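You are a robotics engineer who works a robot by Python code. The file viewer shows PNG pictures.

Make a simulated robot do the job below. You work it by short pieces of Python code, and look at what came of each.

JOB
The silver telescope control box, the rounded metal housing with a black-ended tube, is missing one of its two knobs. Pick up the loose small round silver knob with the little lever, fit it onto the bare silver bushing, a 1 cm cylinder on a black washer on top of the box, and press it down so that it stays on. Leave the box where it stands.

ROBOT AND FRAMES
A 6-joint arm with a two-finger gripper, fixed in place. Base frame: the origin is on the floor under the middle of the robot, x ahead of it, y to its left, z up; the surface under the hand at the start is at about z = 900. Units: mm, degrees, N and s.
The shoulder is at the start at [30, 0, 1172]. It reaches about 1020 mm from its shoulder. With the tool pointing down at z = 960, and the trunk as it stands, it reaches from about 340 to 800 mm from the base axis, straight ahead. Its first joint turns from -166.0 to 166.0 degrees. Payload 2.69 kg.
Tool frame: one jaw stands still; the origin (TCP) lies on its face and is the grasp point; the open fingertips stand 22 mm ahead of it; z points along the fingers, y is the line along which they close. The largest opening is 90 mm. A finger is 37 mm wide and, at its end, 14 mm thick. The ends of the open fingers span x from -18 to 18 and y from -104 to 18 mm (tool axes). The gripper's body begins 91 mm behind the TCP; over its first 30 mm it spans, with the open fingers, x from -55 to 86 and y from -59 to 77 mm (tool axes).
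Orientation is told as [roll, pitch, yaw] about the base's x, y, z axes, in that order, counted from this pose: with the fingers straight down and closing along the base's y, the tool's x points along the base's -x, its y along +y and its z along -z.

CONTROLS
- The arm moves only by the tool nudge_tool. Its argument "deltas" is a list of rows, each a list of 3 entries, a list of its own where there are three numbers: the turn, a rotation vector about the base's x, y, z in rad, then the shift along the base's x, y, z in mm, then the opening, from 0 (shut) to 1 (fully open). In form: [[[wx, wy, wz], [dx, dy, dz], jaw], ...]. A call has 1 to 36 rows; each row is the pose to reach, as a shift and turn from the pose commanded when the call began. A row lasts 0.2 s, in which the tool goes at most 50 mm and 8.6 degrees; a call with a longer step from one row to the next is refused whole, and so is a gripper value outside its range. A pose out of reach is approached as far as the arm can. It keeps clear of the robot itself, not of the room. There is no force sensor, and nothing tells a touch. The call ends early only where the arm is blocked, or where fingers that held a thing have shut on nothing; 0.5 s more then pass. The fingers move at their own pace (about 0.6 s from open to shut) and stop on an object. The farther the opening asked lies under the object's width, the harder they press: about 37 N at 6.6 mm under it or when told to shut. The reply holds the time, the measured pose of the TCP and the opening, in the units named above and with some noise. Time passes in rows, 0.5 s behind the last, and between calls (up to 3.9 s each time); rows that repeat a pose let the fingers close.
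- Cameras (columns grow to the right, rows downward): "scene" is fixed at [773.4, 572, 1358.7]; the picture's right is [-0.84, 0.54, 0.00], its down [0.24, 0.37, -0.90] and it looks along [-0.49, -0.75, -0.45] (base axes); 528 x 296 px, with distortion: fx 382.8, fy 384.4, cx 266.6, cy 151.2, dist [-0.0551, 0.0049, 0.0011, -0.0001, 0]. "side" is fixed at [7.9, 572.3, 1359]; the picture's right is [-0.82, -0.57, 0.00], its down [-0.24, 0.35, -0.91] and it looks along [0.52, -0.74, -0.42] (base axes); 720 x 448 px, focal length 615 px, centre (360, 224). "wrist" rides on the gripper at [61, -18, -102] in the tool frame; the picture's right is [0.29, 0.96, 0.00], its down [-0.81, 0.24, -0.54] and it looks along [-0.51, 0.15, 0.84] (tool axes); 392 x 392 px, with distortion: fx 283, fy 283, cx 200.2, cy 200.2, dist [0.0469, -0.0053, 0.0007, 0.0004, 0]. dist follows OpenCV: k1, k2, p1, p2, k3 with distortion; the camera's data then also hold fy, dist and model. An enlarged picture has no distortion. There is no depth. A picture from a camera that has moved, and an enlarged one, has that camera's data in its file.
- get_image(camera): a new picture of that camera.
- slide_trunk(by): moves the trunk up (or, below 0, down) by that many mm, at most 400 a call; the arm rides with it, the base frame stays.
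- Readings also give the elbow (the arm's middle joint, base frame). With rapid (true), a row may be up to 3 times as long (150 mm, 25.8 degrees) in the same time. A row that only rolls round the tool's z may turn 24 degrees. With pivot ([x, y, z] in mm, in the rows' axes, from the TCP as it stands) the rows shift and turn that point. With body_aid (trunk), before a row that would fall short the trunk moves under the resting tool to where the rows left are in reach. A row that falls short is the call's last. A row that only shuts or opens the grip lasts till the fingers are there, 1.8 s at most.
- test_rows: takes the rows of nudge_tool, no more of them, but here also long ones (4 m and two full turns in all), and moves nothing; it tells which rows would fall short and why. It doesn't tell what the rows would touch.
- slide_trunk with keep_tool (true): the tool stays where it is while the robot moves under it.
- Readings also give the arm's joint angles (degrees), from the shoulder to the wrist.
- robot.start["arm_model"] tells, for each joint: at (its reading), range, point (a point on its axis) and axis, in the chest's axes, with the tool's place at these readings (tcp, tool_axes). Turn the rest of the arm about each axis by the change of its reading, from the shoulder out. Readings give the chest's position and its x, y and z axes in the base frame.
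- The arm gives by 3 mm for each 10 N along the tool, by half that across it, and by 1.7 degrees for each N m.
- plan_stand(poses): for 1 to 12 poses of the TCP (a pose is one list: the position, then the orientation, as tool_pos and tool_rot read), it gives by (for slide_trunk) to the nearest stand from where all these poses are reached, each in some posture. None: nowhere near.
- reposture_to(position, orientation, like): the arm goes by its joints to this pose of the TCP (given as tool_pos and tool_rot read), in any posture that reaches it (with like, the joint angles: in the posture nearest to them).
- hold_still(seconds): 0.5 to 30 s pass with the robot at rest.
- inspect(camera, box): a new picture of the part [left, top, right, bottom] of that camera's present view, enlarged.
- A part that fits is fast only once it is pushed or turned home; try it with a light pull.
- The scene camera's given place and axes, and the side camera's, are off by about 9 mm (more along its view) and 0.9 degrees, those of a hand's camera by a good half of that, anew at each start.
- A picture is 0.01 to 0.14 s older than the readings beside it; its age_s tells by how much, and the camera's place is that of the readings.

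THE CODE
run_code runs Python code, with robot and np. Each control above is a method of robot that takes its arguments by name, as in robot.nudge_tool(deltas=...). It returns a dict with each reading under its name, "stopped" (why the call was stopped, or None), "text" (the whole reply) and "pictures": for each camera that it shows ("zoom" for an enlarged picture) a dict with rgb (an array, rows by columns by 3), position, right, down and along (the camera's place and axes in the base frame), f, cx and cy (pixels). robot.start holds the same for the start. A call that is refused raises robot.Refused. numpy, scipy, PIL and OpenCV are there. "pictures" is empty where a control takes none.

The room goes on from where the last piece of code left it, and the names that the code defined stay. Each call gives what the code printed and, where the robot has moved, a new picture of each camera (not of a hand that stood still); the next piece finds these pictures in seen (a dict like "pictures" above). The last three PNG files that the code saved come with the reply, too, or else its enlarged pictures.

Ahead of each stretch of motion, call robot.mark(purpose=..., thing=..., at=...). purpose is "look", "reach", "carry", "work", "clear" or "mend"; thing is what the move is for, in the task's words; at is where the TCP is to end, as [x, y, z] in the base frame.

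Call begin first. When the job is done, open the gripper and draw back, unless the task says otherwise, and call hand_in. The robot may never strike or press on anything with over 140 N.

Request:
begin()

```text
The code runs in /workdir/runs/start0.
t: 0.0
tool_pos: [403.8, 137.5, 1102.9]
tool_rot: [0.0, 0.1, 0.0]
opening: 90.2
joint angles: [-20.3, 7.9, 0.0, 124.8, 0.0, 47.2, 20.3]
elbow: [119.8, 30.2, 1569.1]
trunk travel left (down, up): [-240.0, 300.0]
chest position: [2.0, 0.2, 1171.4]
chest axes: [[1.0, -0.0002, -0.002], [0.0002, 1.0, -0.0006], [0.002, 0.0006, 1.0]]
at 0 s; pictures: scene, wrist, side
```

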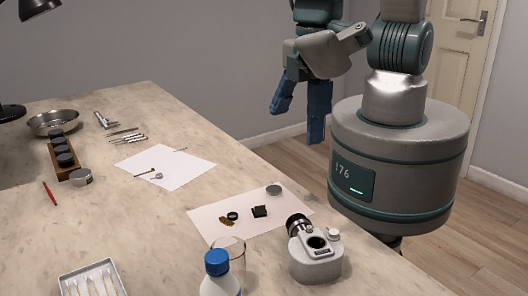

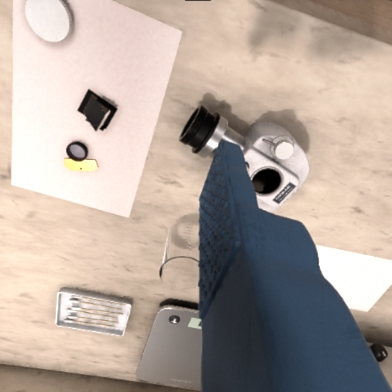

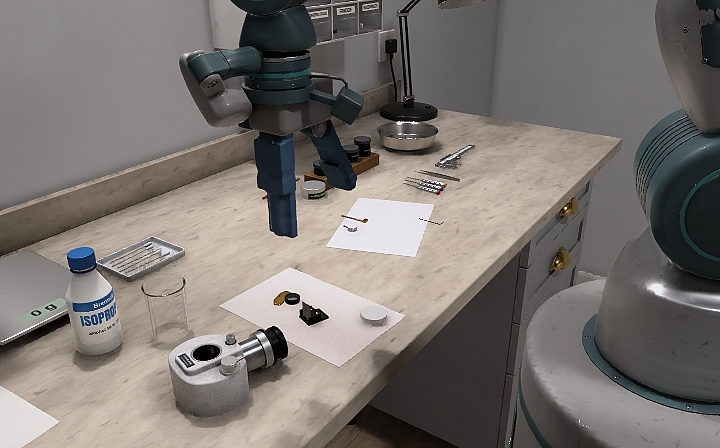

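```python
from PIL import Image
print(robot.start.keys())
print(robot.start['arm_model'])
for k,p in robot.start['pictures'].items():
    print(k,{a:b for a,b in p.items() if a!='rgb'})
def zoom(cam,box,name):
    r=robot.inspect(camera=cam,box=box)
    p=r['pictures']['zoom']
    Image.fromarray(p['rgb']).save(name)
    print(name,p['rgb'].shape,{a:b for a,b in p.items() if a!='rgb'})
    return p
z1=zoom('side',[160,310,300,425],'z1.png')
z2=zoom('side',[325,190,450,260],'z2.png')
z3=zoom('scene',[275,205,355,290],'z3.png')
```

```text
dict_keys(['stopped', 'text', 't', 'tool_pos', 'tool_rot', 'opening', 'joint angles', 'elbow', 'trunk travel left (down, up)', 'chest position', 'chest axes', 'pictures', 'arm_model'])
{'at': [-20.27, 7.93, 0.0, 124.8, -0.03, 47.22, 20.31], 'range': [[-164.0, 164.0], [-84.0, 118.0], [0.0, 0.0], [2.0, 147.0], [-164.0, 164.0], [-115.0, 115.0], [-172.0, 172.0]], 'point': [[28.0, -0.6, -172.4], [27.7, -0.7, 0.7], [43.2, 5.1, 121.3], [116.1, 32.1, 397.2], [224.0, 71.9, 345.2], [399.7, 136.8, 172.8], [399.9, 136.8, 102.8]], 'axis': [[0.002, 0.0006, -1.0], [-0.3465, 0.938, -0.0002], [0.0, 0.0, 0.0], [-0.3465, 0.938, -0.0002], [0.6904, 0.2549, -0.677], [-0.3469, 0.9379, -0.0006], [0.003, 0.0005, -1.0]], 'slides': [False, False, False, False, False, False, False], 'tcp': [400.5, 136.9, -65.2], 'tool_axes': [[-1.0, 0.0002, -0.003], [0.0002, 1.0, 0.0005], [0.003, 0.0005, -1.0]]}
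scene {'position': array([ 773.4,  572. , 1358.7]), 'right': array([-0.8397,  0.5431,  0.    ]), 'down': array([ 0.2423,  0.3745, -0.895 ]), 'along': array([-0.4861, -0.7515, -0.4461]), 'f': 382.8, 'cx': 266.6, 'cy': 151.2, 'fy': 384.4, 'dist': array([-0.0551,  0.0049,  0.0011, -0.0001,  0.    ]), 'model': 'radial', 'age_s': 0.074}
wrist {'position': array([ 343.5,  121.3, 1205.8]), 'right': array([-2.885e-01,  9.575e-01,  7.000e-04]), 'down': array([0.809 , 0.2434, 0.5352]), 'along': array([ 0.5122,  0.1549, -0.8447]), 'f': 283.0, 'cx': 200.2, 'cy': 200.2, 'fy': 283.0, 'dist': array([ 0.0469, -0.0053,  0.0007,  0.0004,  0.    ]), 'model': 'radial', 'age_s': 0.089}
side {'position': array([   7.9,  572.3, 1359. ]), 'right': array([-0.8212, -0.5706,  0.    ]), 'down': array([-0.2401,  0.3456, -0.9072]), 'along': array([ 0.5176, -0.745 , -0.4208]), 'f': 615.4, 'cx': 360.0, 'cy': 224.0, 'age_s': 0.096}
z1.png (448, 720, 3) {'position': array([   7.9,  572.3, 1359. ]), 'right': array([-0.8212, -0.5706,  0.    ]), 'down': array([-0.2401,  0.3456, -0.9072]), 'along': array([ 0.5176, -0.745 , -0.4208]), 'f': 2397.5, 'cx': 866.4, 'cy': -335.0, 'age_s': 0.096}
z2.png (448, 720, 3) {'position': array([   7.9,  572.3, 1359. ]), 'right': array([-0.8212, -0.5706,  0.    ]), 'down': array([-0.2401,  0.3456, -0.9072]), 'along': array([ 0.5176, -0.745 , -0.4208]), 'f': 3544.9, 'cx': 201.6, 'cy': 218.2, 'age_s': 0.096}
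z3.png (296, 528, 3) {'position': array([ 773.4,  572. , 1358.7]), 'right': array([-0.8397,  0.5431,  0.    ]), 'down': array([ 0.2423,  0.3745, -0.895 ]), 'along': array([-0.4861, -0.7515, -0.4461]), 'f': 1321.1, 'cx': 95.4, 'cy': -185.2, 'age_s': 0.074}
at 0 s; pictures: z1.png, z2.png, z3.png
```

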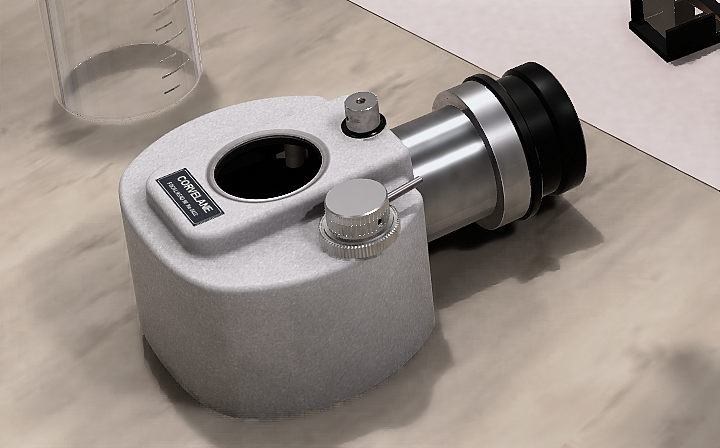

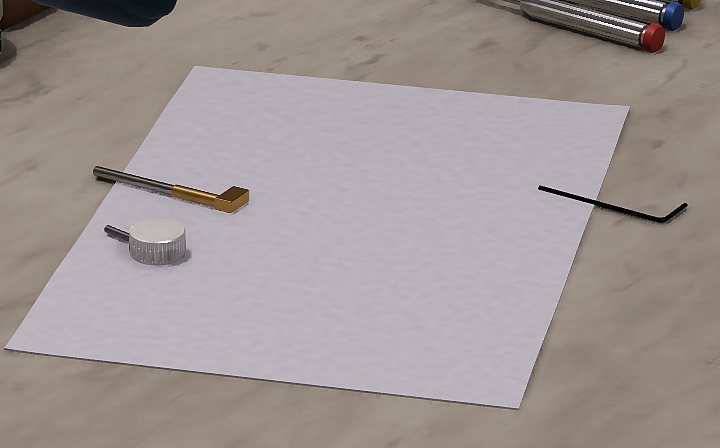

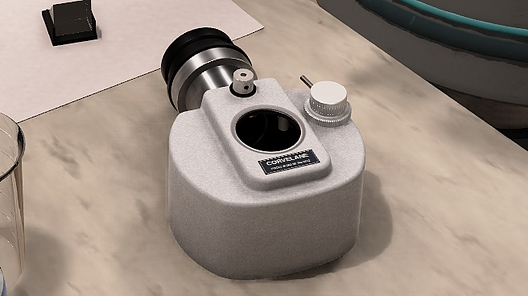

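```python
z4=zoom('side',[325,212,377,244],'z4.png')
z5=zoom('scene',[134,163,178,188],'z5.png')
z6=zoom('side',[205,325,265,375],'z6.png')
```

```text
z4.png (448, 720, 3) {'position': array([   7.9,  572.3, 1359. ]), 'right': array([-0.8212, -0.5706,  0.    ]), 'down': array([-0.2401,  0.3456, -0.9072]), 'along': array([ 0.5176, -0.745 , -0.4208]), 'f': 8521.4, 'cx': 484.6, 'cy': 168.6, 'age_s': 0.096}
z5.png (296, 528, 3) {'position': array([ 773.4,  572. , 1358.7]), 'right': array([-0.8397,  0.5431,  0.    ]), 'down': array([ 0.2423,  0.3745, -0.895 ]), 'along': array([-0.4861, -0.7515, -0.4461]), 'f': 4507.2, 'cx': 1572.6, 'cy': -138.1, 'age_s': 0.074}
z6.png (448, 720, 3) {'position': array([   7.9,  572.3, 1359. ]), 'right': array([-0.8212, -0.5706,  0.    ]), 'down': array([-0.2401,  0.3456, -0.9072]), 'along': array([ 0.5176, -0.745 , -0.4208]), 'f': 5514.3, 'cx': 1480.0, 'cy': -905.0, 'age_s': 0.096}
at 0 s; pictures: z4.png, z5.png, z6.png
```

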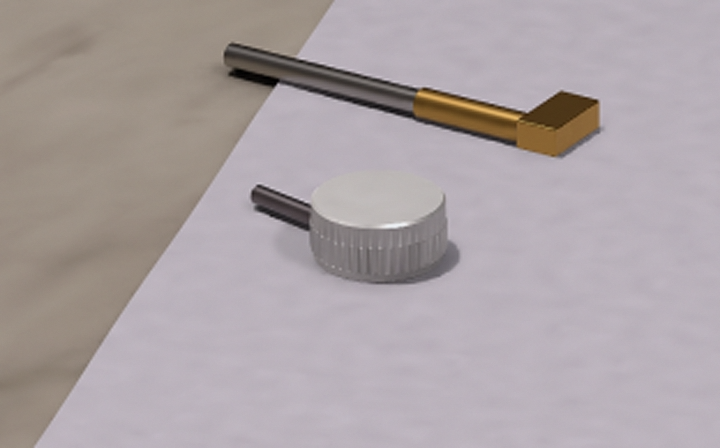

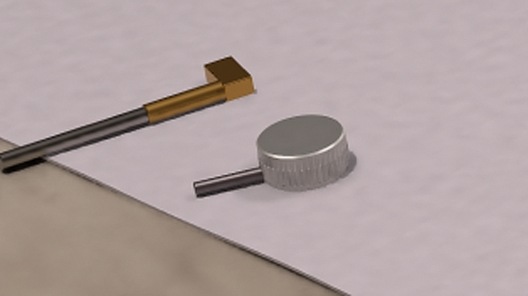

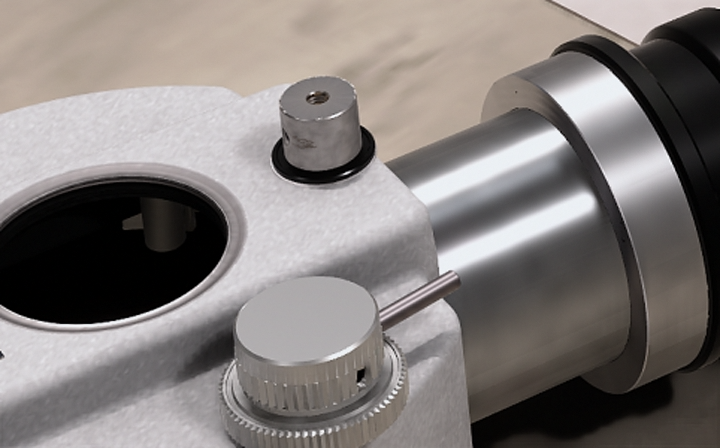

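```python
z7=zoom('scene',[295,218,345,246],'z7.png')
z8=zoom('wrist',[175,90,315,230],'z8.png')
z9=zoom('side',[220,110,380,250],'z9.png')
```

```text
z7.png (296, 528, 3) {'position': array([ 773.4,  572. , 1358.7]), 'right': array([-0.8397,  0.5431,  0.    ]), 'down': array([ 0.2423,  0.3745, -0.895 ]), 'along': array([-0.4861, -0.7515, -0.4461]), 'f': 4010.5, 'cx': -297.7, 'cy': -698.2, 'age_s': 0.074}
z8.png (392, 392, 3) {'position': array([ 343.5,  121.3, 1205.8]), 'right': array([-2.885e-01,  9.575e-01,  7.000e-04]), 'down': array([0.809 , 0.2434, 0.5352]), 'along': array([ 0.5122,  0.1549, -0.8447]), 'f': 796.6, 'cx': 71.2, 'cy': 308.1, 'age_s': 0.089}
z9.png (448, 720, 3) {'position': array([   7.9,  572.3, 1359. ]), 'right': array([-0.8212, -0.5706,  0.    ]), 'down': array([-0.2401,  0.3456, -0.9072]), 'along': array([ 0.5176, -0.745 , -0.4208]), 'f': 1969.4, 'cx': 552.0, 'cy': 364.8, 'age_s': 0.096}
at 0 s; pictures: z7.png, z8.png, z9.png
```

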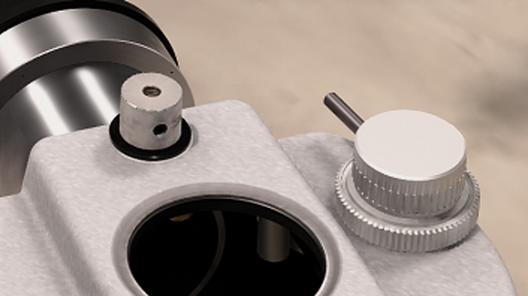

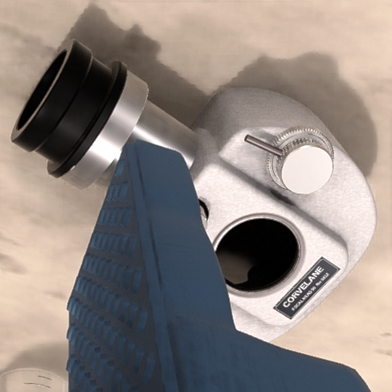

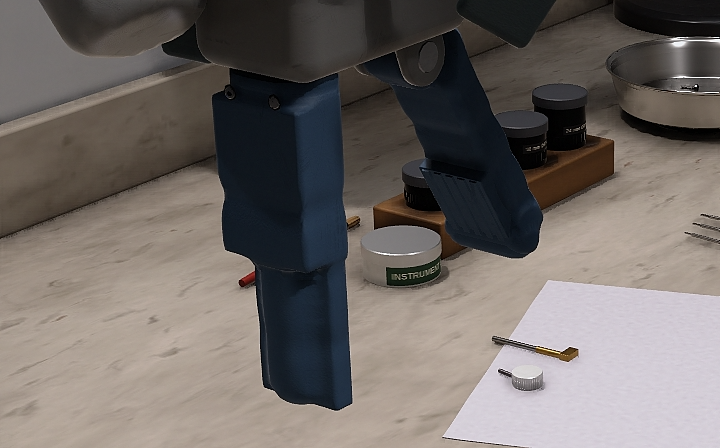

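```python
import cv2
np.set_printoptions(precision=2,suppress=True)
def ray(p,u,v):
    fx=p['f'];fy=p.get('fy',fx)
    if 'dist' in p:
        K=np.array([[fx,0,p['cx']],[0,fy,p['cy']],[0,0,1.]])
        x,y=cv2.undistortPoints(np.array([[[u,v]]],float),K,np.array(p['dist'],float))[0,0]
    else: x,y=(u-p['cx'])/fx,(v-p['cy'])/fy
    d=x*p['right']+y*p['down']+p['along']
    return np.array(p['position'],float),d/np.linalg.norm(d)
def tri(*rs):
    A=np.zeros((3,3));b=np.zeros(3)
    for o,d in rs:
        M=np.eye(3)-np.outer(d,d);A+=M;b+=M@o
    X=np.linalg.solve(A,b)
    return X,np.array([np.linalg.norm(np.cross(X-o,d)) for o,d in rs])
def onz(r,z):
    o,d=r;return o+d*(z-o[2])/d[2]
print('knob top',tri(ray(z4,378,199),ray(z5,302,137)))
print('lever tip',tri(ray(z4,256,194),ray(z5,196,189)))
print('bush top',tri(ray(z6,318,98),ray(z7,151,91)))
print('knob2 top',tri(ray(z6,306,319),ray(z7,410,144)),tri(ray(z6,306,319),ray(z7,410,144),ray(z8,306,170)))
print('lever2 tip',tri(ray(z6,456,279),ray(z7,328,98)),tri(ray(z6,456,279),ray(z7,328,98),ray(z8,247,138)))
z10=zoom('scene',[250,50,370,160],'z10.png')
z11=zoom('side',[245,175,325,245],'z11.png')
z12=zoom('wrist',[0,0,392,392],'z12.png')
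```

```text
knob top (array([ 565.45, -208.26,  912.65]), array([2.57, 2.57]))
lever tip (array([ 586.53, -211.22,  906.34]), array([2.36, 2.36]))
bush top (array([442.44, 191.7 , 968.77]), array([4.54, 4.54]))
knob2 top (array([414.82, 220.8 , 965.99]), array([4.58, 4.58])) (array([415.56, 221.42, 966.68]), array([4.73, 4.57, 1.18]))
lever2 tip (array([412.35, 199.59, 959.75]), array([4.7, 4.7])) (array([412.98, 200.64, 960.69]), array([4.78, 4.82, 1.3 ]))
z10.png (296, 528, 3) {'position': array([ 773.4,  572. , 1358.7]), 'right': array([-0.84,  0.54,  0.  ]), 'down': array([ 0.24,  0.37, -0.9 ]), 'along': array([-0.49, -0.75, -0.45]), 'f': 1026.4, 'cx': 146.5, 'cy': 272.7, 'age_s': 0.074}
z11.png (448, 720, 3) {'position': array([   7.9,  572.3, 1359. ]), 'right': array([-0.82, -0.57,  0.  ]), 'down': array([-0.24,  0.35, -0.91]), 'along': array([ 0.52, -0.74, -0.42]), 'f': 3938.8, 'cx': 840.0, 'cy': 313.6, 'age_s': 0.096}
z12.png (392, 392, 3) {'position': array([ 343.5,  121.3, 1205.8]), 'right': array([-0.29,  0.96,  0.  ]), 'down': array([0.81, 0.24, 0.54]), 'along': array([ 0.51,  0.15, -0.84]), 'f': 288.7, 'cx': 200.1, 'cy': 200.2, 'age_s': 0.089}
at 0 s; pictures: z10.png, z11.png, z12.png
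```

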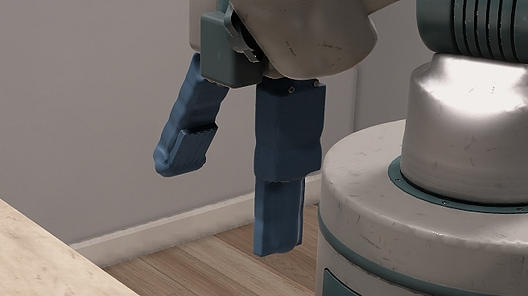

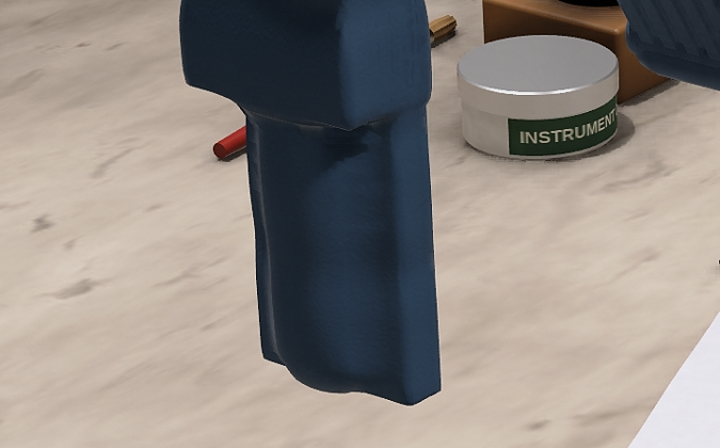

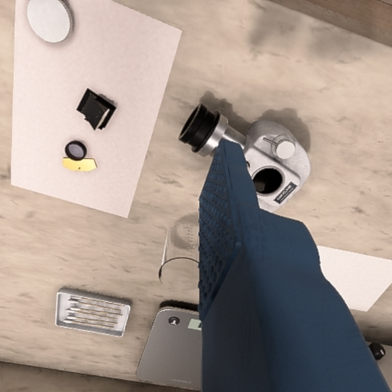

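```python
def zoom(cam,box,name=None,up=1):
    r=robot.inspect(camera=cam,box=box)
    p=r['pictures']['zoom'];p['cam']=cam
    if name:
        im=Image.fromarray(p['rgb'])
        if up!=1: im=im.resize((im.width*up,im.height*up),Image.BICUBIC)
        im.save(name)
    p['reply']={k:v for k,v in r.items() if k!='pictures'}
    return p
w1=zoom('wrist',[180,125,270,215],'w1.png',2)
print(w1['reply'])
for i in range(4):
    r=robot.get_image(camera='wrist');p=r['pictures']['wrist'];print(r['text'],p['position'],list(p['right']),list(p['along']))
w2=zoom('wrist',[160,120,360,320],'w2.png',2)
s1=zoom('scene',[262,85,342,150],'s1.png',2)
```

```text
{'stopped': None, 'text': '4.37 times; it has an f, cx and cy of its own', '4.37 times; it has an f, cx and cy of its own': ''}
taken [ 343.5  121.3 1205.8] [np.float64(-0.2885), np.float64(0.9575), np.float64(0.0007)] [np.float64(0.5122), np.float64(0.1549), np.float64(-0.8447)]
taken [ 343.5  121.3 1205.8] [np.float64(-0.2885), np.float64(0.9575), np.float64(0.0007)] [np.float64(0.5122), np.float64(0.1549), np.float64(-0.8447)]
taken [ 343.5  121.3 1205.8] [np.float64(-0.2885), np.float64(0.9575), np.float64(0.0007)] [np.float64(0.5122), np.float64(0.1549), np.float64(-0.8447)]
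taken [ 343.5  121.3 1205.8] [np.float64(-0.2885), np.float64(0.9575), np.float64(0.0007)] [np.float64(0.5122), np.float64(0.1549), np.float64(-0.8447)]
at 0 s; pictures: w1.png, w2.png, s1.png
```

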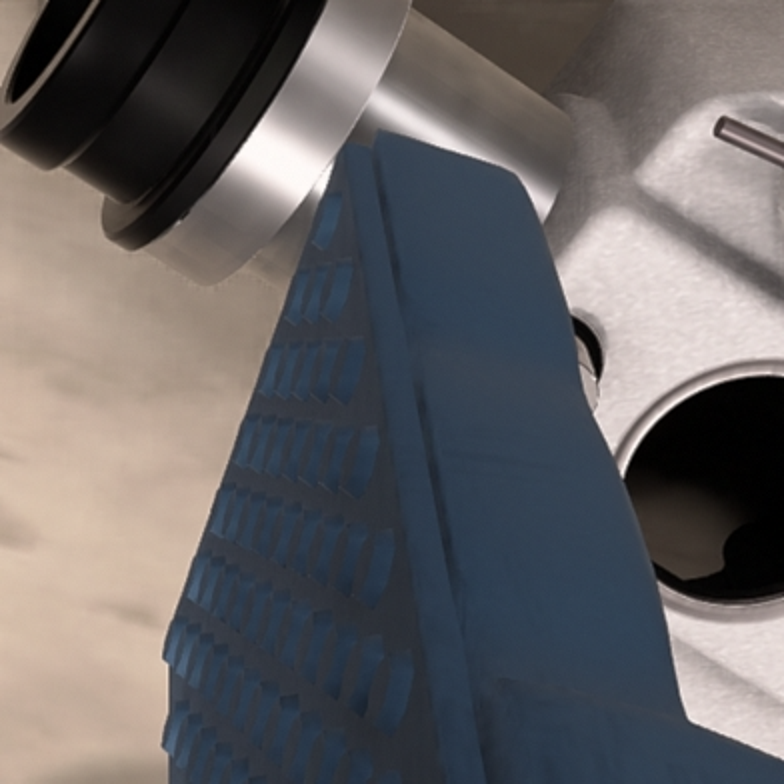

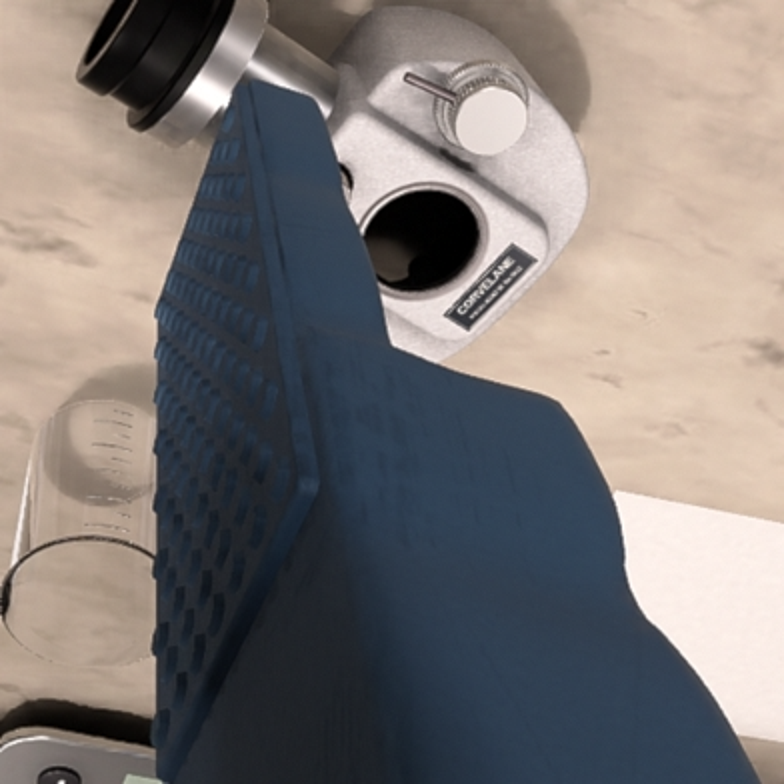

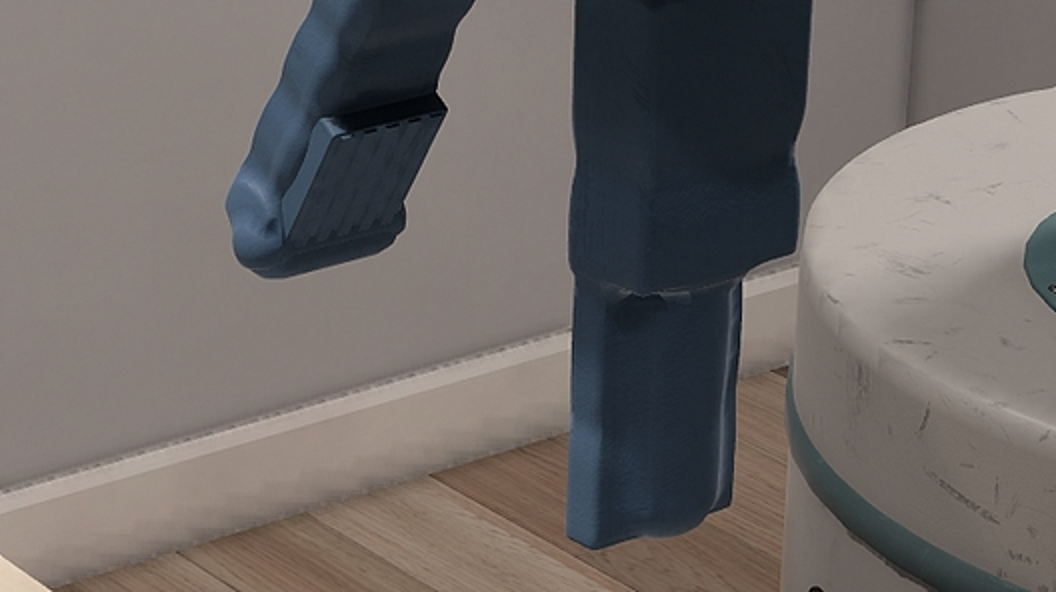

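```python
import time,pickle
SZ={'scene':(528,296),'side':(720,448),'wrist':(392,392)}
def mosaic(cam,n=4,region=None):
    W,H=SZ[cam]
    base=robot.get_image(camera=cam)['pictures'][cam]
    F=base['f']*n;CX=base['cx']*n;CY=base['cy']*n
    out=np.zeros((H*n,W*n,3),np.float32);wt=np.zeros((H*n,W*n),np.float32)
    tw,th=W/n,H/n
    x0,y0,x1,y1=region or (0,0,W,H)
    nx=int(np.ceil((x1-x0-tw)/(tw*.9)))+1;ny=int(np.ceil((y1-y0-th)/(th*.9)))+1
    for l in np.linspace(x0,x1-tw,max(nx,1)):
        for t in np.linspace(y0,y1-th,max(ny,1)):
            p=zoom(cam,[int(l),int(t),int(l+tw),int(t+th)])
            s=F/p['f']
            M=np.array([[s,0,CX-0.5-s*(p['cx']-0.5)],[0,s,CY-0.5-s*(p['cy']-0.5)]])
            h,w=p['rgb'].shape[:2]
            m=np.minimum.outer(np.minimum(np.arange(h),np.arange(h)[::-1]),np.minimum(np.arange(w),np.arange(w)[::-1])).astype(np.float32)
            mw=cv2.warpAffine(m,M,(W*n,H*n))
            out+=cv2.warpAffine(p['rgb'].astype(np.float32),M,(W*n,H*n),flags=cv2.INTER_CUBIC,borderMode=cv2.BORDER_REPLICATE)*mw[...,None];wt+=mw
    rgb=np.clip(out/np.maximum(wt,1e-6)[...,None],0,255).astype(np.uint8)
    return dict(rgb=rgb,f=F,cx=CX,cy=CY,cam=cam,**{k:base[k] for k in('position','right','down','along')})
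t=time.time()
Mw0=mosaic('wrist');print(time.time()-t)
Msc=mosaic('scene',5,(0,60,400,296));print(time.time()-t)
Msi=mosaic('side',4,(0,100,630,448));print(time.time()-t)
Image.fromarray(Mw0['rgb']).save('a.png')
Image.fromarray(Msc['rgb'][400:,200:1900]).save('b.png')
Image.fromarray(Msi['rgb'][600:,200:1900]).save('c.png')
```

```text
12.432961463928223
27.145812511444092
41.14998149871826
at 0 s; pictures: a.png, b.png, c.png
```

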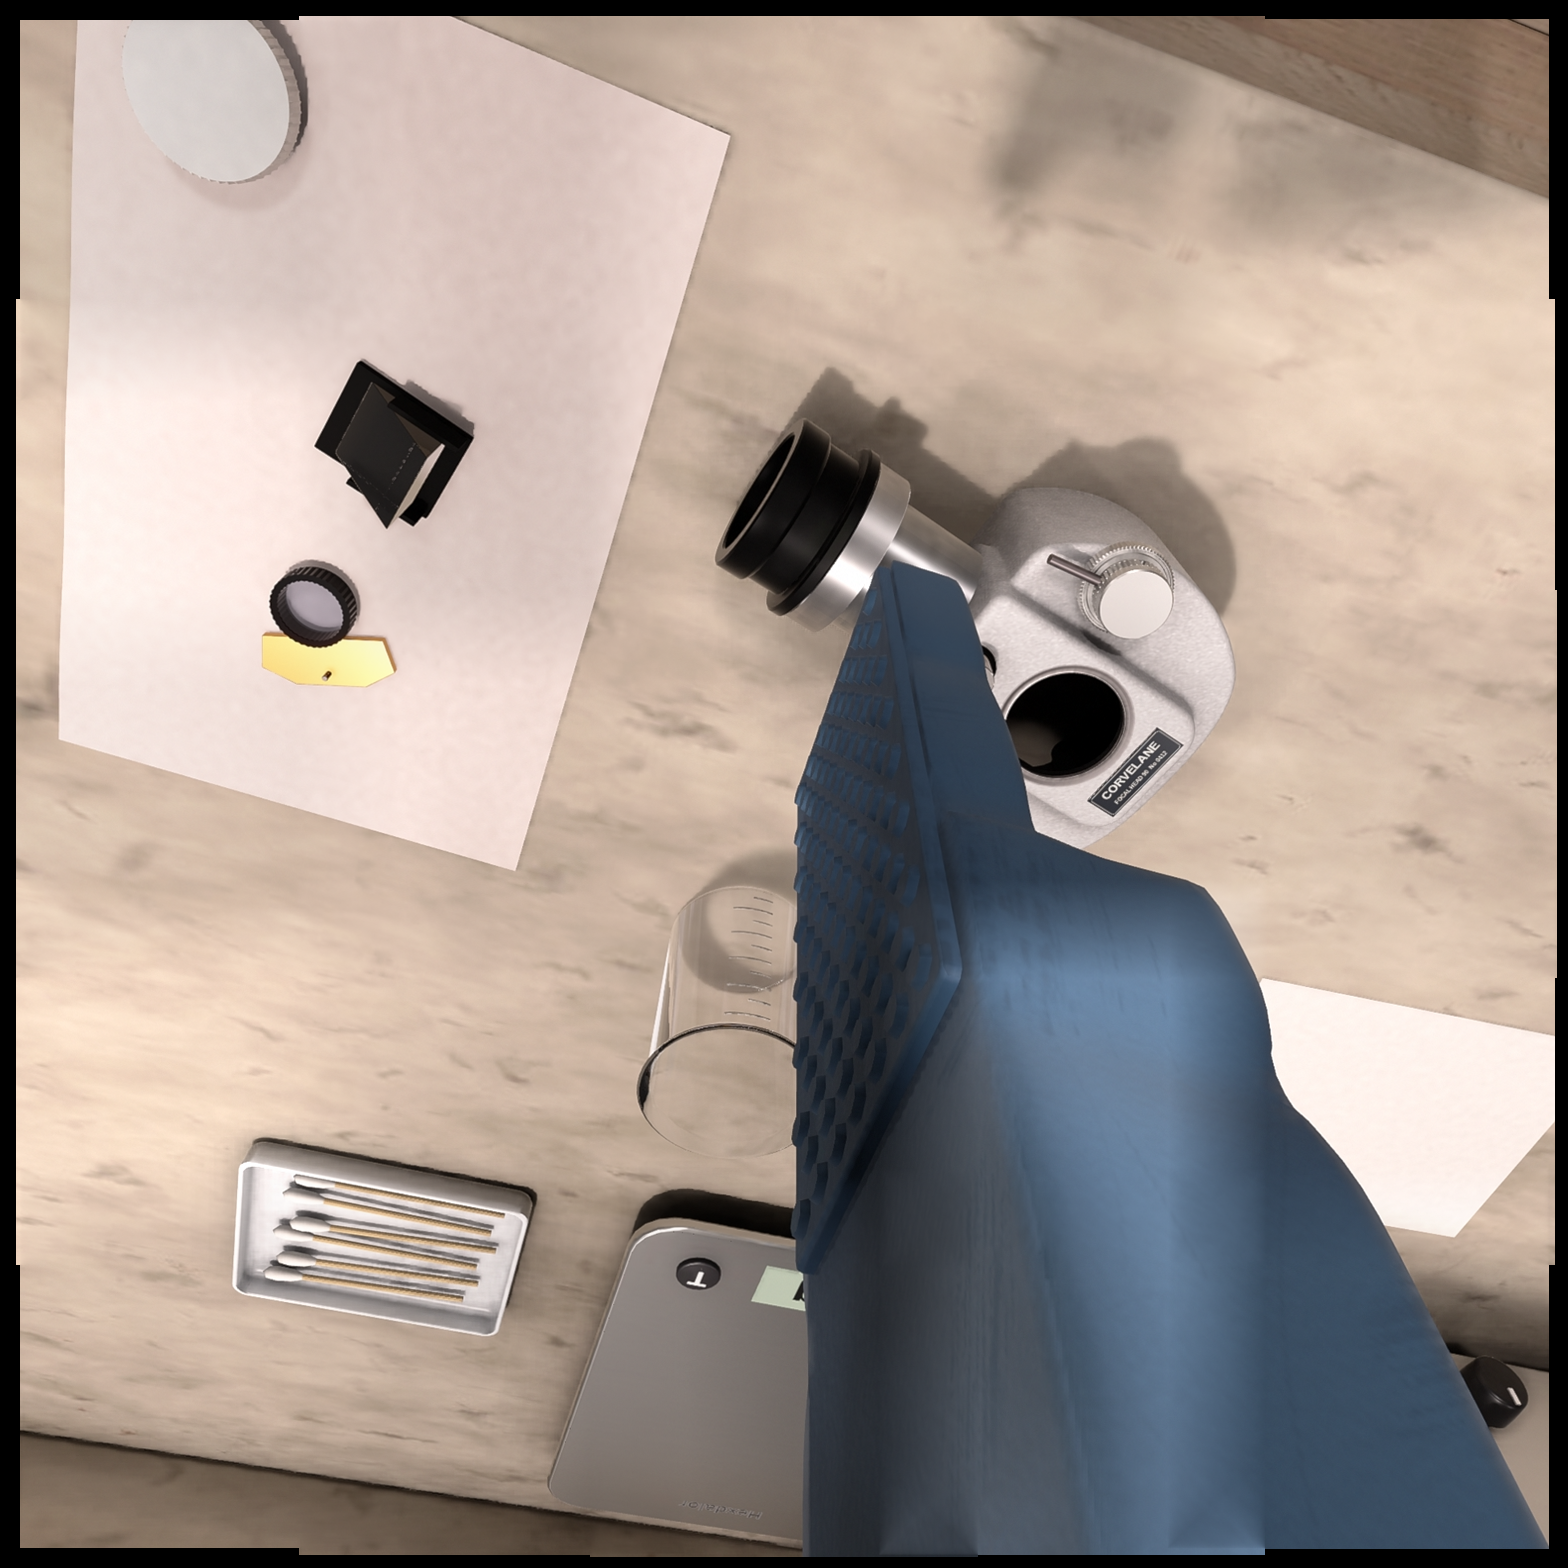

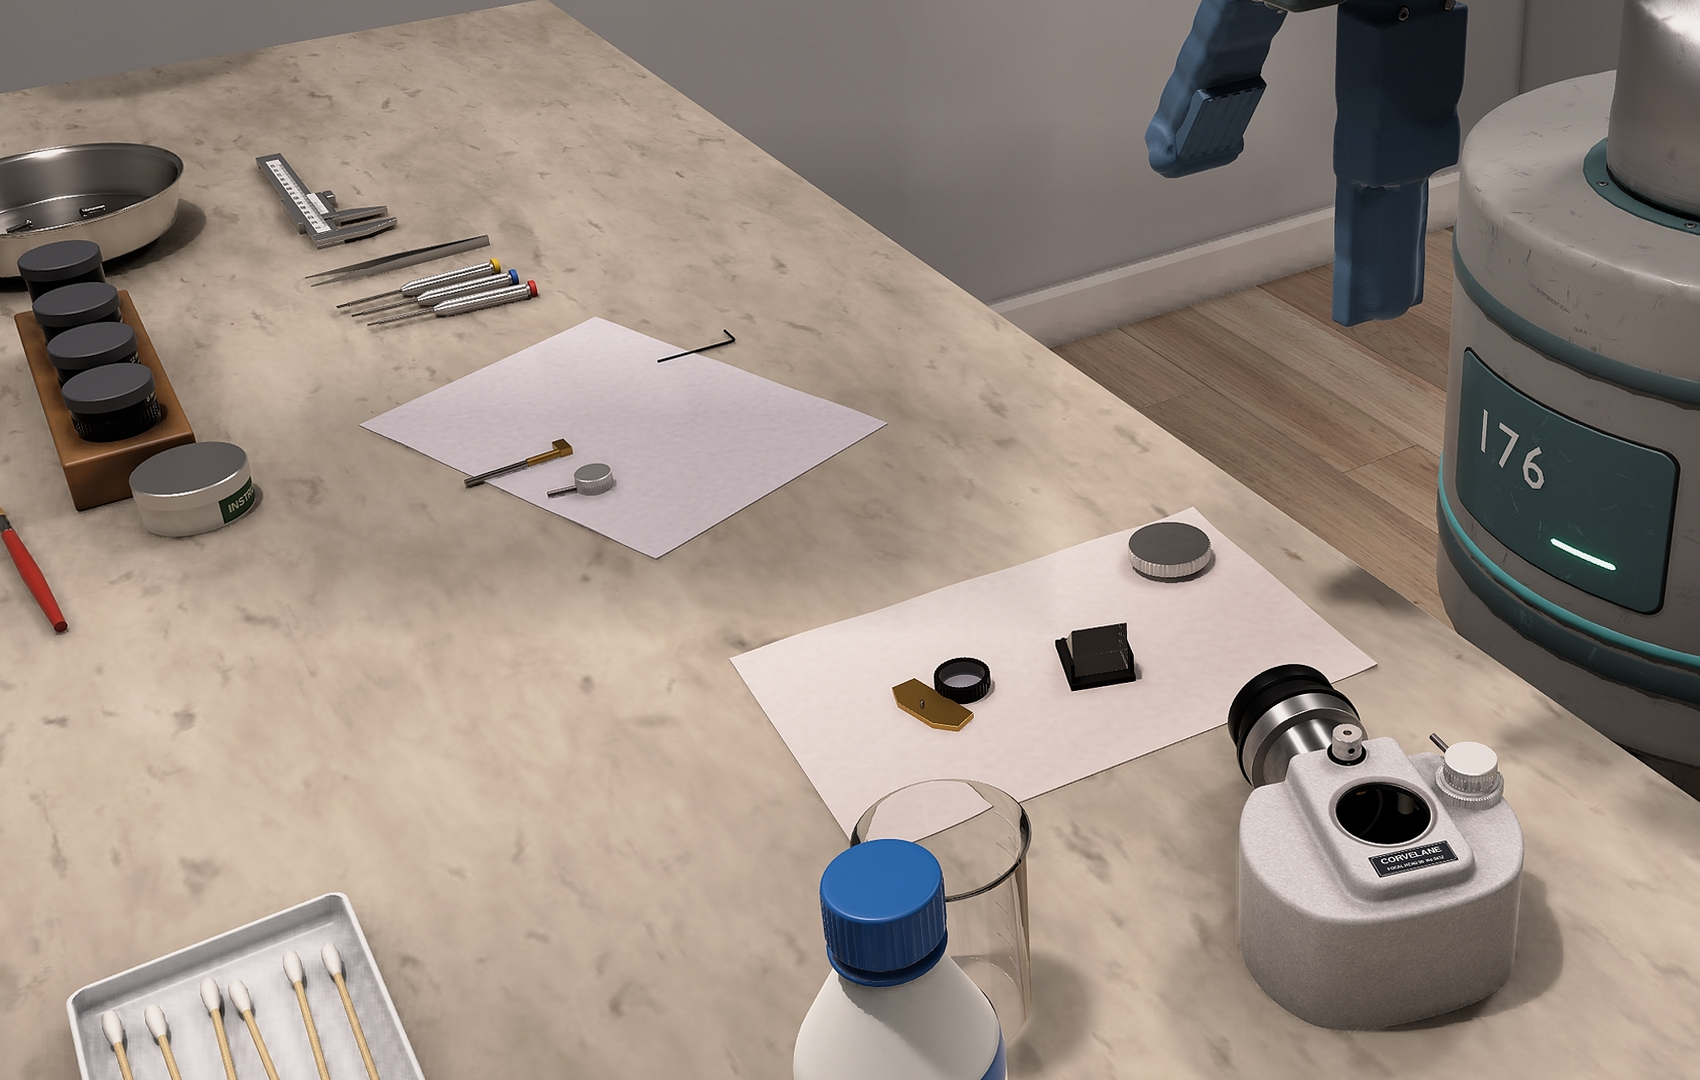

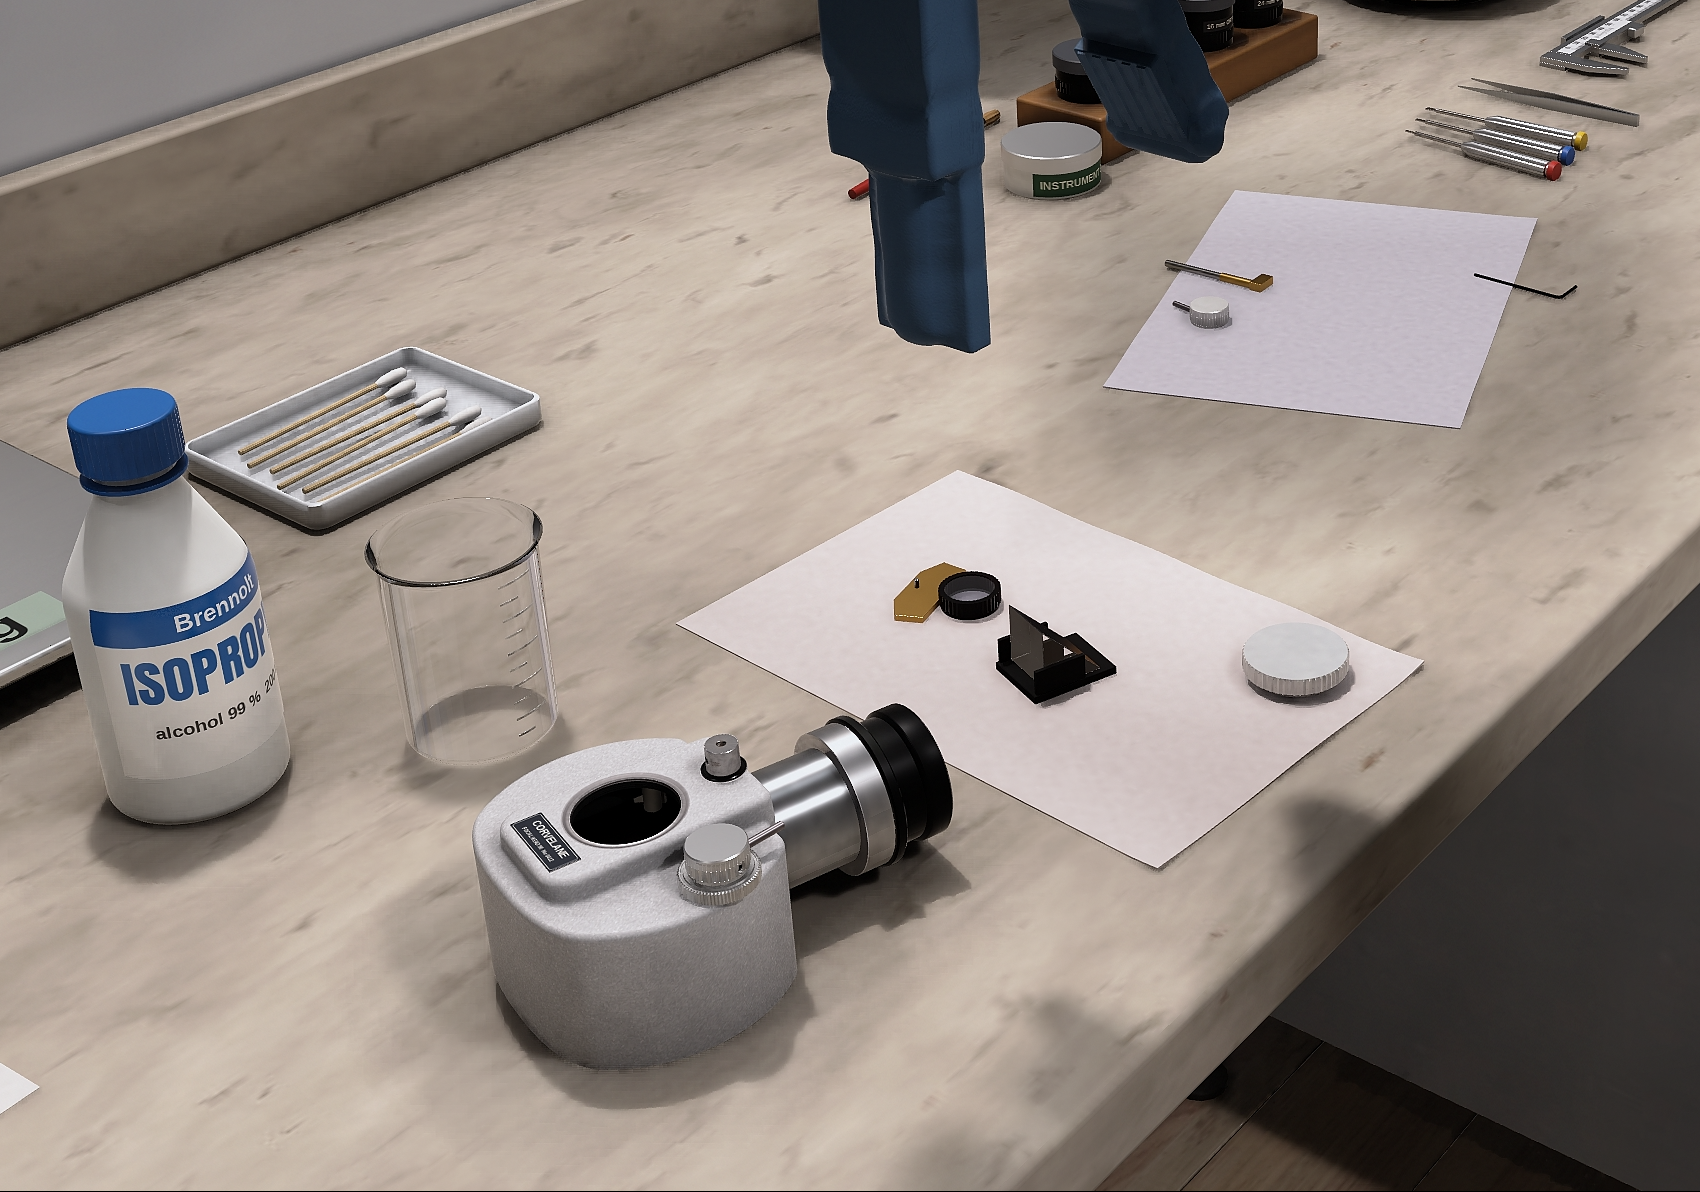

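```python
from scipy.spatial.transform import Rotation as Rot
from scipy.optimize import least_squares
from scipy.sparse import lil_matrix
R0=np.diag([-1.,1,-1])
def Rtool(rpy): return Rot.from_euler('xyz',rpy,degrees=True).as_matrix()@R0
def camR(p):
    R=np.column_stack([p['right'],p['down'],p['along']]);U,_,V=np.linalg.svd(R);return U@V
S=robot.start
Rt=Rtool(S['tool_rot']);pw=S['pictures']['wrist']
print('cam in tool',Rt.T@(pw['position']-np.array(S['tool_pos'])));print(np.round(Rt.T@camR(pw),4).tolist())
print(S['tool_pos'],S['tool_rot'])
```

```text
cam in tool [  60.48  -16.2  -102.79]
[[0.2885, -0.808, -0.5137], [0.9575, 0.2434, 0.1549], [-0.0002, -0.5366, 0.8439]]
[403.8, 137.5, 1102.9] [0.0, 0.1, 0.0]
at 0 s; pictures: none, as the robot has not moved
```

```python
CT_R=Rt.T@camR(pw); CT_p=np.array([61,-18,-102.])
shots={0:dict(p=np.array(pw['position']),R=camR(pw),tool=np.array(S['tool_pos']),rot=S['tool_rot'])}
NOM={c:(np.array(S['pictures'][c]['position']),camR(S['pictures'][c])) for c in('scene','side')}
obs=[]  # (name,cam,shot,x,y,sigma)
def add(name,p,u,v,shot=0,s=1.5):
    obs.append((name,p['cam'],shot,(u-p['cx'])/p['f'],(v-p['cy'])/p['f'],s/p['f']))
for z,c in((z4,'side'),(z5,'scene'),(z6,'side'),(z7,'scene'),(z8,'wrist'),(z11,'side')): z['cam']=c
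T={'pA1':((731,134),(1377,664),(1160,867)),'pA2':((515,870),None,(677,624)),'pA3':((58,740),(730,658),(958,470)),'pA4':(None,(1194,507),(1423,662)),
'pB1':(None,(886,424),(1460,428)),'pB2':(None,(657,558),(1103,386)),'pB3':(None,(360,425),(1236,190)),'pB4':(None,(596,317),(1537,218)),'pC':((1262,978),None,(39,1087)),
'L1':((1160,728),(1448,840),(581,858)),'L2':((1183,745),(1458,863),(552,872)),'L3':((1111,817),(1379,879),(510,825)),'L4':((1087,799),(1368,856),(539,812)),
'k2':((1135,604),None,None),'lev2':((1052,559),None,None)}
for n,(a,b,c) in T.items():
    if a: add(n,Mw0,a[0]+.5,a[1]+.5)
    if b: add(n,Msc,b[0]+200.5,b[1]+400.5)
    if c: add(n,Msi,c[0]+200.5,c[1]+600.5)
add('knob',z4,378,199,s=2);add('knob',z5,302,137);add('lev',z4,256,194,s=3);add('lev',z5,196,189,s=2)
add('bush',z6,318,98);add('bush',z7,151,91);add('k2',z6,306,319);add('k2',z7,410,144);add('lev2',z6,456,279,s=3);add('lev2',z7,328,98,s=3)
add('F1',w1,378/2,130/2,s=3);add('F1',z11,441,391,s=6)
add('F2',w1,515/2,170/2,s=3);add('F2',z11,412,405,s=5);add('F2',s1,730/2,506/2,s=2)
add('F3',z11,264,358,s=5);add('F3',s1,594/2,549/2,s=2)
def poses(x,ks):
    P={}
    for i,c in enumerate(('scene','side')):
        p,R=NOM[c];P[c]=(p+R@x[6*i:6*i+3],R@Rot.from_rotvec(np.radians(x[6*i+3:6*i+6])).as_matrix())
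    dR=Rot.from_rotvec(np.radians(x[15:18])).as_matrix()
    for j,k in enumerate(ks):
        e=x[21+6*j:27+6*j];s=shots[k]
        Rt_=s['R']@CT_R.T;t=s['p']-Rt_@CT_p+e[:3]
        Rt_=Rot.from_rotvec(np.radians(e[3:])).as_matrix()@Rt_
        P['tool',k]=(t,Rt_);R=Rt_@CT_R
        P['wrist',k]=(t+Rt_@CT_p+R@x[12:15],R@dR)
    return P
def solve(sp=0.6,sr=0.1,verbose=True,prior={}):
    global P,X,xs,plane
    from collections import Counter
    cnt=Counter(o[0] for o in obs);O=[o for o in obs if cnt[o[0]]>1]
    names=sorted({o[0] for o in O});ix={n:i for i,n in enumerate(names)};ks=sorted(shots);nc=21+6*len(ks)
    x0=np.zeros(nc);P0=poses(x0,ks)
    def key(o): return (o[1],o[2],o[0][0]=='F')
    keys=sorted({key(o) for o in O});ki=np.array([keys.index(key(o)) for o in O])
    def eff(P):
        ps=[];Rs=[]
        for c,k,f in keys:
            p,R=P[c,k] if c=='wrist' else P[c]
            if f: t,Q=P['tool',k];p,R=Q.T@(p-t),Q.T@R
            ps.append(p);Rs.append(R)
        return np.array(ps),np.array(Rs)
    ps,Rs=eff(P0);rr={n:[] for n in names}
    for o,k in zip(O,ki):
        d=Rs[k]@[o[3],o[4],1];rr[o[0]].append((ps[k],d/np.linalg.norm(d)))
    X0=np.array([np.mean([onz(r,902) for r in rr[n]],0) if n[0] in'tp' else tri(*rr[n])[0] for n in names])
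    pi=np.array([ix[o[0]] for o in O]);uv=np.array([o[3:5] for o in O]);sg=np.array([o[5] for o in O])
    tb=np.array([i for n,i in ix.items() if n[0]=='t'],int)
    sig=np.array([5,5,8,.55,.55,.55]*2+[3,3,4,.35,.35,.35]+[20,.002,.002]+([sp]*3+[sr]*3)*len(ks))
    pr=[(ix[n],a,m,s) for n,L in prior.items() if n in ix for a,m,s in L]
    def fun(x):
        ps,Rs=eff(poses(x,ks));X=x[nc:].reshape(-1,3)
        q=np.einsum('ni,nij->nj',X[pi]-ps[ki],Rs[ki])
        r=(q[:,:2]/q[:,2:]-uv)/sg[:,None]
        n=np.linalg.norm(r,axis=1,keepdims=True)+1e-9;r=r*np.sqrt(2*4*(np.sqrt(1+n*n/4)-1)+1e-18)/n
        pl=(X[tb,2]-900-x[18]-x[19]*(X[tb,0]-500)-x[20]*X[tb,1])/0.05
        return np.r_[r.ravel(),x[:nc]/sig,pl,[(X[i,a]-m)/s for i,a,m,s in pr]]
    x=np.r_[x0,X0.ravel()]
    import scipy.sparse as sps, scipy.sparse.linalg as spl
    rowpt=np.r_[np.repeat(pi,2),-np.ones(nc,int),tb,[q[0] for q in pr]].astype(int);ok=np.where(rowpt>=0)[0]
    lam=1e-6
    for it in range(60):
        r=fun(x);Jc=np.zeros((len(r),nc))
        for j in range(nc):
            h=sig[j]*1e-5;y=x.copy();y[j]+=h;Jc[:,j]=(fun(y)-r)/h
        Jp=0
        for a in range(3):
            y=x.copy();y[nc+a::3]+=1e-5;d=(fun(y)-r)/1e-5
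            Jp=Jp+sps.csr_matrix((d[ok],(ok,rowpt[ok]*3+a)),shape=(len(r),3*len(names)))
        J=sps.hstack([sps.csr_matrix(Jc),Jp]).tocsc();H=(J.T@J).tocsc()
        dx=-spl.spsolve(H+lam*sps.identity(H.shape[0],format='csc'),J.T@r);a=1
        while a>1e-3 and (fun(x+a*dx)**2).sum()>(r**2).sum(): a/=2
        x=x+a*dx
        if np.abs(a*dx).max()<2e-3: break
    P=poses(x,ks);X=dict(zip(names,x[nc:].reshape(-1,3)));xs=x[:nc];plane=x[18:21]
    if verbose:
        r=fun(x)[:2*len(O)].reshape(-1,2);print('it',it,'n',len(O),'rms',np.sqrt((r**2).mean()))
        lu=spl.splu(H);sd=np.sqrt([lu.solve(np.eye(1,len(x),j)[0])[j] for j in range(21)])
        print('scene',x[:6],'\nside',x[6:12],'\nwrist',x[12:18],'sd',sd[12:18],'\nplane',900+x[18],sd[18],x[19:21]*1000)
        for j,k in enumerate(ks): print('shot',k,x[21+6*j:27+6*j],'tool',P['tool',k][0],'read',shots[k]['tool'])
        for n in names:
            if n[0]!='t': print(n,X[n],np.linalg.norm(r[pi==ix[n]],axis=1))
solve()
```

```text
it 8 n 51 rms 0.3955173778940895
scene [ 2.29  3.31  3.47 -0.05  0.24  1.23] 
side [ 2.25 -5.4  -4.74 -0.   -0.14  0.19] 
wrist [-0.24  0.58  2.25  0.15  0.12  0.01] sd [2.67 2.58 3.05 0.26 0.26 0.24] 
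plane 900.0 20.0 [0. 0.]
shot 0 [ 0.05  0.   -0.03  0.01  0.02  0.01] tool [ 404.37  139.3  1103.66] read [ 403.8  137.5 1102.9]
F1 [21.36  4.25 14.86] [0.   0.01]
F2 [21.55 11.28 14.34] [0.14 0.28 0.31]
F3 [-9.76 11.73 14.  ] [0.42 0.36]
L1 [445.66 243.86 962.41] [0.25 0.48 0.47]
L2 [448.7  251.75 961.31] [0.79 1.45 1.73]
L3 [473.21 244.17 961.37] [0.33 0.63 0.32]
L4 [470.14 235.94 962.02] [1.02 0.78 1.39]
bush [444.21 193.83 970.21] [0.43 0.55]
k2 [417.22 222.51 966.55] [0.96 0.51 0.23]
knob [ 561.56 -200.83  919.72] [0.08 0.09]
lev [ 582.49 -203.75  913.76] [0.03 0.03]
lev2 [414.31 201.85 960.79] [0.66 0.49 0.9 ]
pA1 [357.8  110.   912.25] [0.33 0.45 0.73]
pA2 [572.7   96.44 911.21] [0.08 0.08]
pA3 [563.95 -39.82 911.84] [0.32 0.29 0.25]
pA4 [349.27 -25.16 913.32] [0.46 0.34]
pB1 [ 424.14 -178.13  911.23] [0.21 0.17]
pB2 [ 560.8  -125.77  912.36] [0.03 0.03]
pB3 [ 635.64 -327.17  911.93] [0.37 0.36]
pB4 [ 498.49 -377.21  912.82] [0.04 0.03]
pC [544.7  346.67 911.2 ] [0.01 0.01]
at 0 s; pictures: none, as the robot has not moved
```

```python
cmd=dict(p=np.array([404.3,138.5,1103.5]),yaw=0.,jaw=1.0)
log=[]
def rows_for(d,w=(0,0,0),jaw=None,n=None,j0=None):
    d=np.array(d,float);w=np.array(w,float);j0=cmd['jaw'] if j0 is None else j0;jaw=j0 if jaw is None else jaw
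    n=n or max(2,int(np.ceil(max(np.linalg.norm(d)/28,np.degrees(np.linalg.norm(w))/5))))
    out=[]
    for i in range(1,n+1):
        t=i/n;s=t*t*(3-2*t)
        out.append([(w*s).tolist(),(d*s).tolist(),float(j0+(jaw-j0)*s)])
    return out
def run(rows,**kw):
    r=robot.nudge_tool(deltas=rows,**kw)
    cmd['p']=cmd['p']+np.array(rows[-1][1]);cmd['yaw']+=np.degrees(rows[-1][0][2]);cmd['jaw']=rows[-1][2]
    print(r['text']);print('stopped',r['stopped'],'cmd',cmd)
    p=robot.get_image(camera='wrist')['pictures']['wrist']
    k=max(shots)+1;shots[k]=dict(p=np.array(p['position']),R=camR(p),tool=np.array(r['tool_pos']),rot=r['tool_rot'],cmd=cmd['p'].copy())
    Q=shots[k]['R']@CT_R.T;print('shot',k,'tcp by cam',shots[k]['p']-Q@CT_p,Rot.from_matrix(Q@R0).as_euler('xyz',degrees=True))
    log.append(r);return r
tgt=np.array([560,-190,1000.])
rows=rows_for(tgt-cmd['p'],(0,0,np.radians(-8)),jaw=0.31)
print(robot.test_rows(deltas=rows)['text'])
robot.mark(purpose='reach',thing='loose small round silver knob',at=tgt.tolist())
r=run(rows)
```

```text
every row is in reach
t: 3.3
tool_pos: [559.3, -191.6, 1000.1]
tool_rot: [0.3, 0.0, -8.0]
opening: 29.0
joint angles: [20.1, 35.6, 0.0, 99.7, 0.4, 44.7, -12.4]
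elbow: [283.2, -92.4, 1478.6]
joints allow a turn about the tool's z of: [180.0, -160.0]
trunk travel left (down, up): [-240.0, 300.0]
chest position: [3.6, -0.9, 1170.3]
chest axes: [[1.0, 0.0, -0.0033], [0.0, 1.0, 0.001], [0.0033, -0.001, 1.0]]
stopped None cmd {'p': array([ 560., -190., 1000.]), 'yaw': np.float64(-8.0), 'jaw': 0.31000000000000005}
shot 1 tcp by cam [ 559.44 -191.49 1001.01] [ 0.31  0.08 -7.99]
at 3 s; pictures: scene, wrist, side
```

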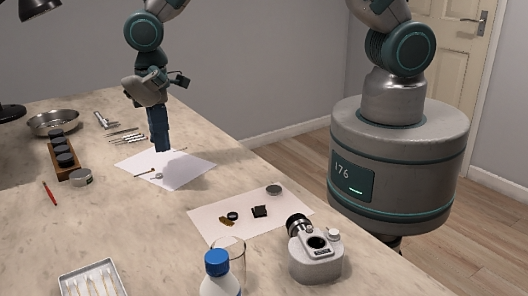

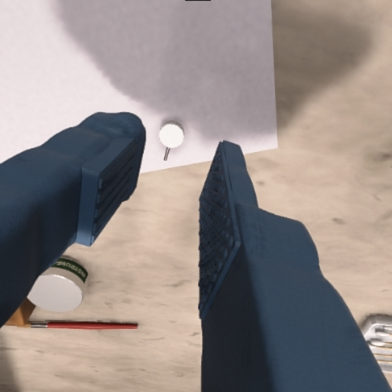

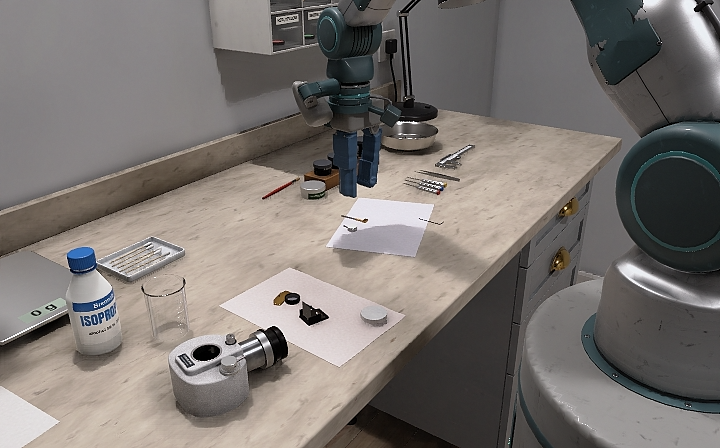

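```python
Mw1=mosaic('wrist');Image.fromarray(Mw1['rgb']).save('a.png')
si1=zoom('side',[315,140,411,200],'b.png',2)
sc1=zoom('scene',[125,118,195,158],'c.png',2)
```

```text
at 3 s; pictures: a.png, b.png, c.png
```

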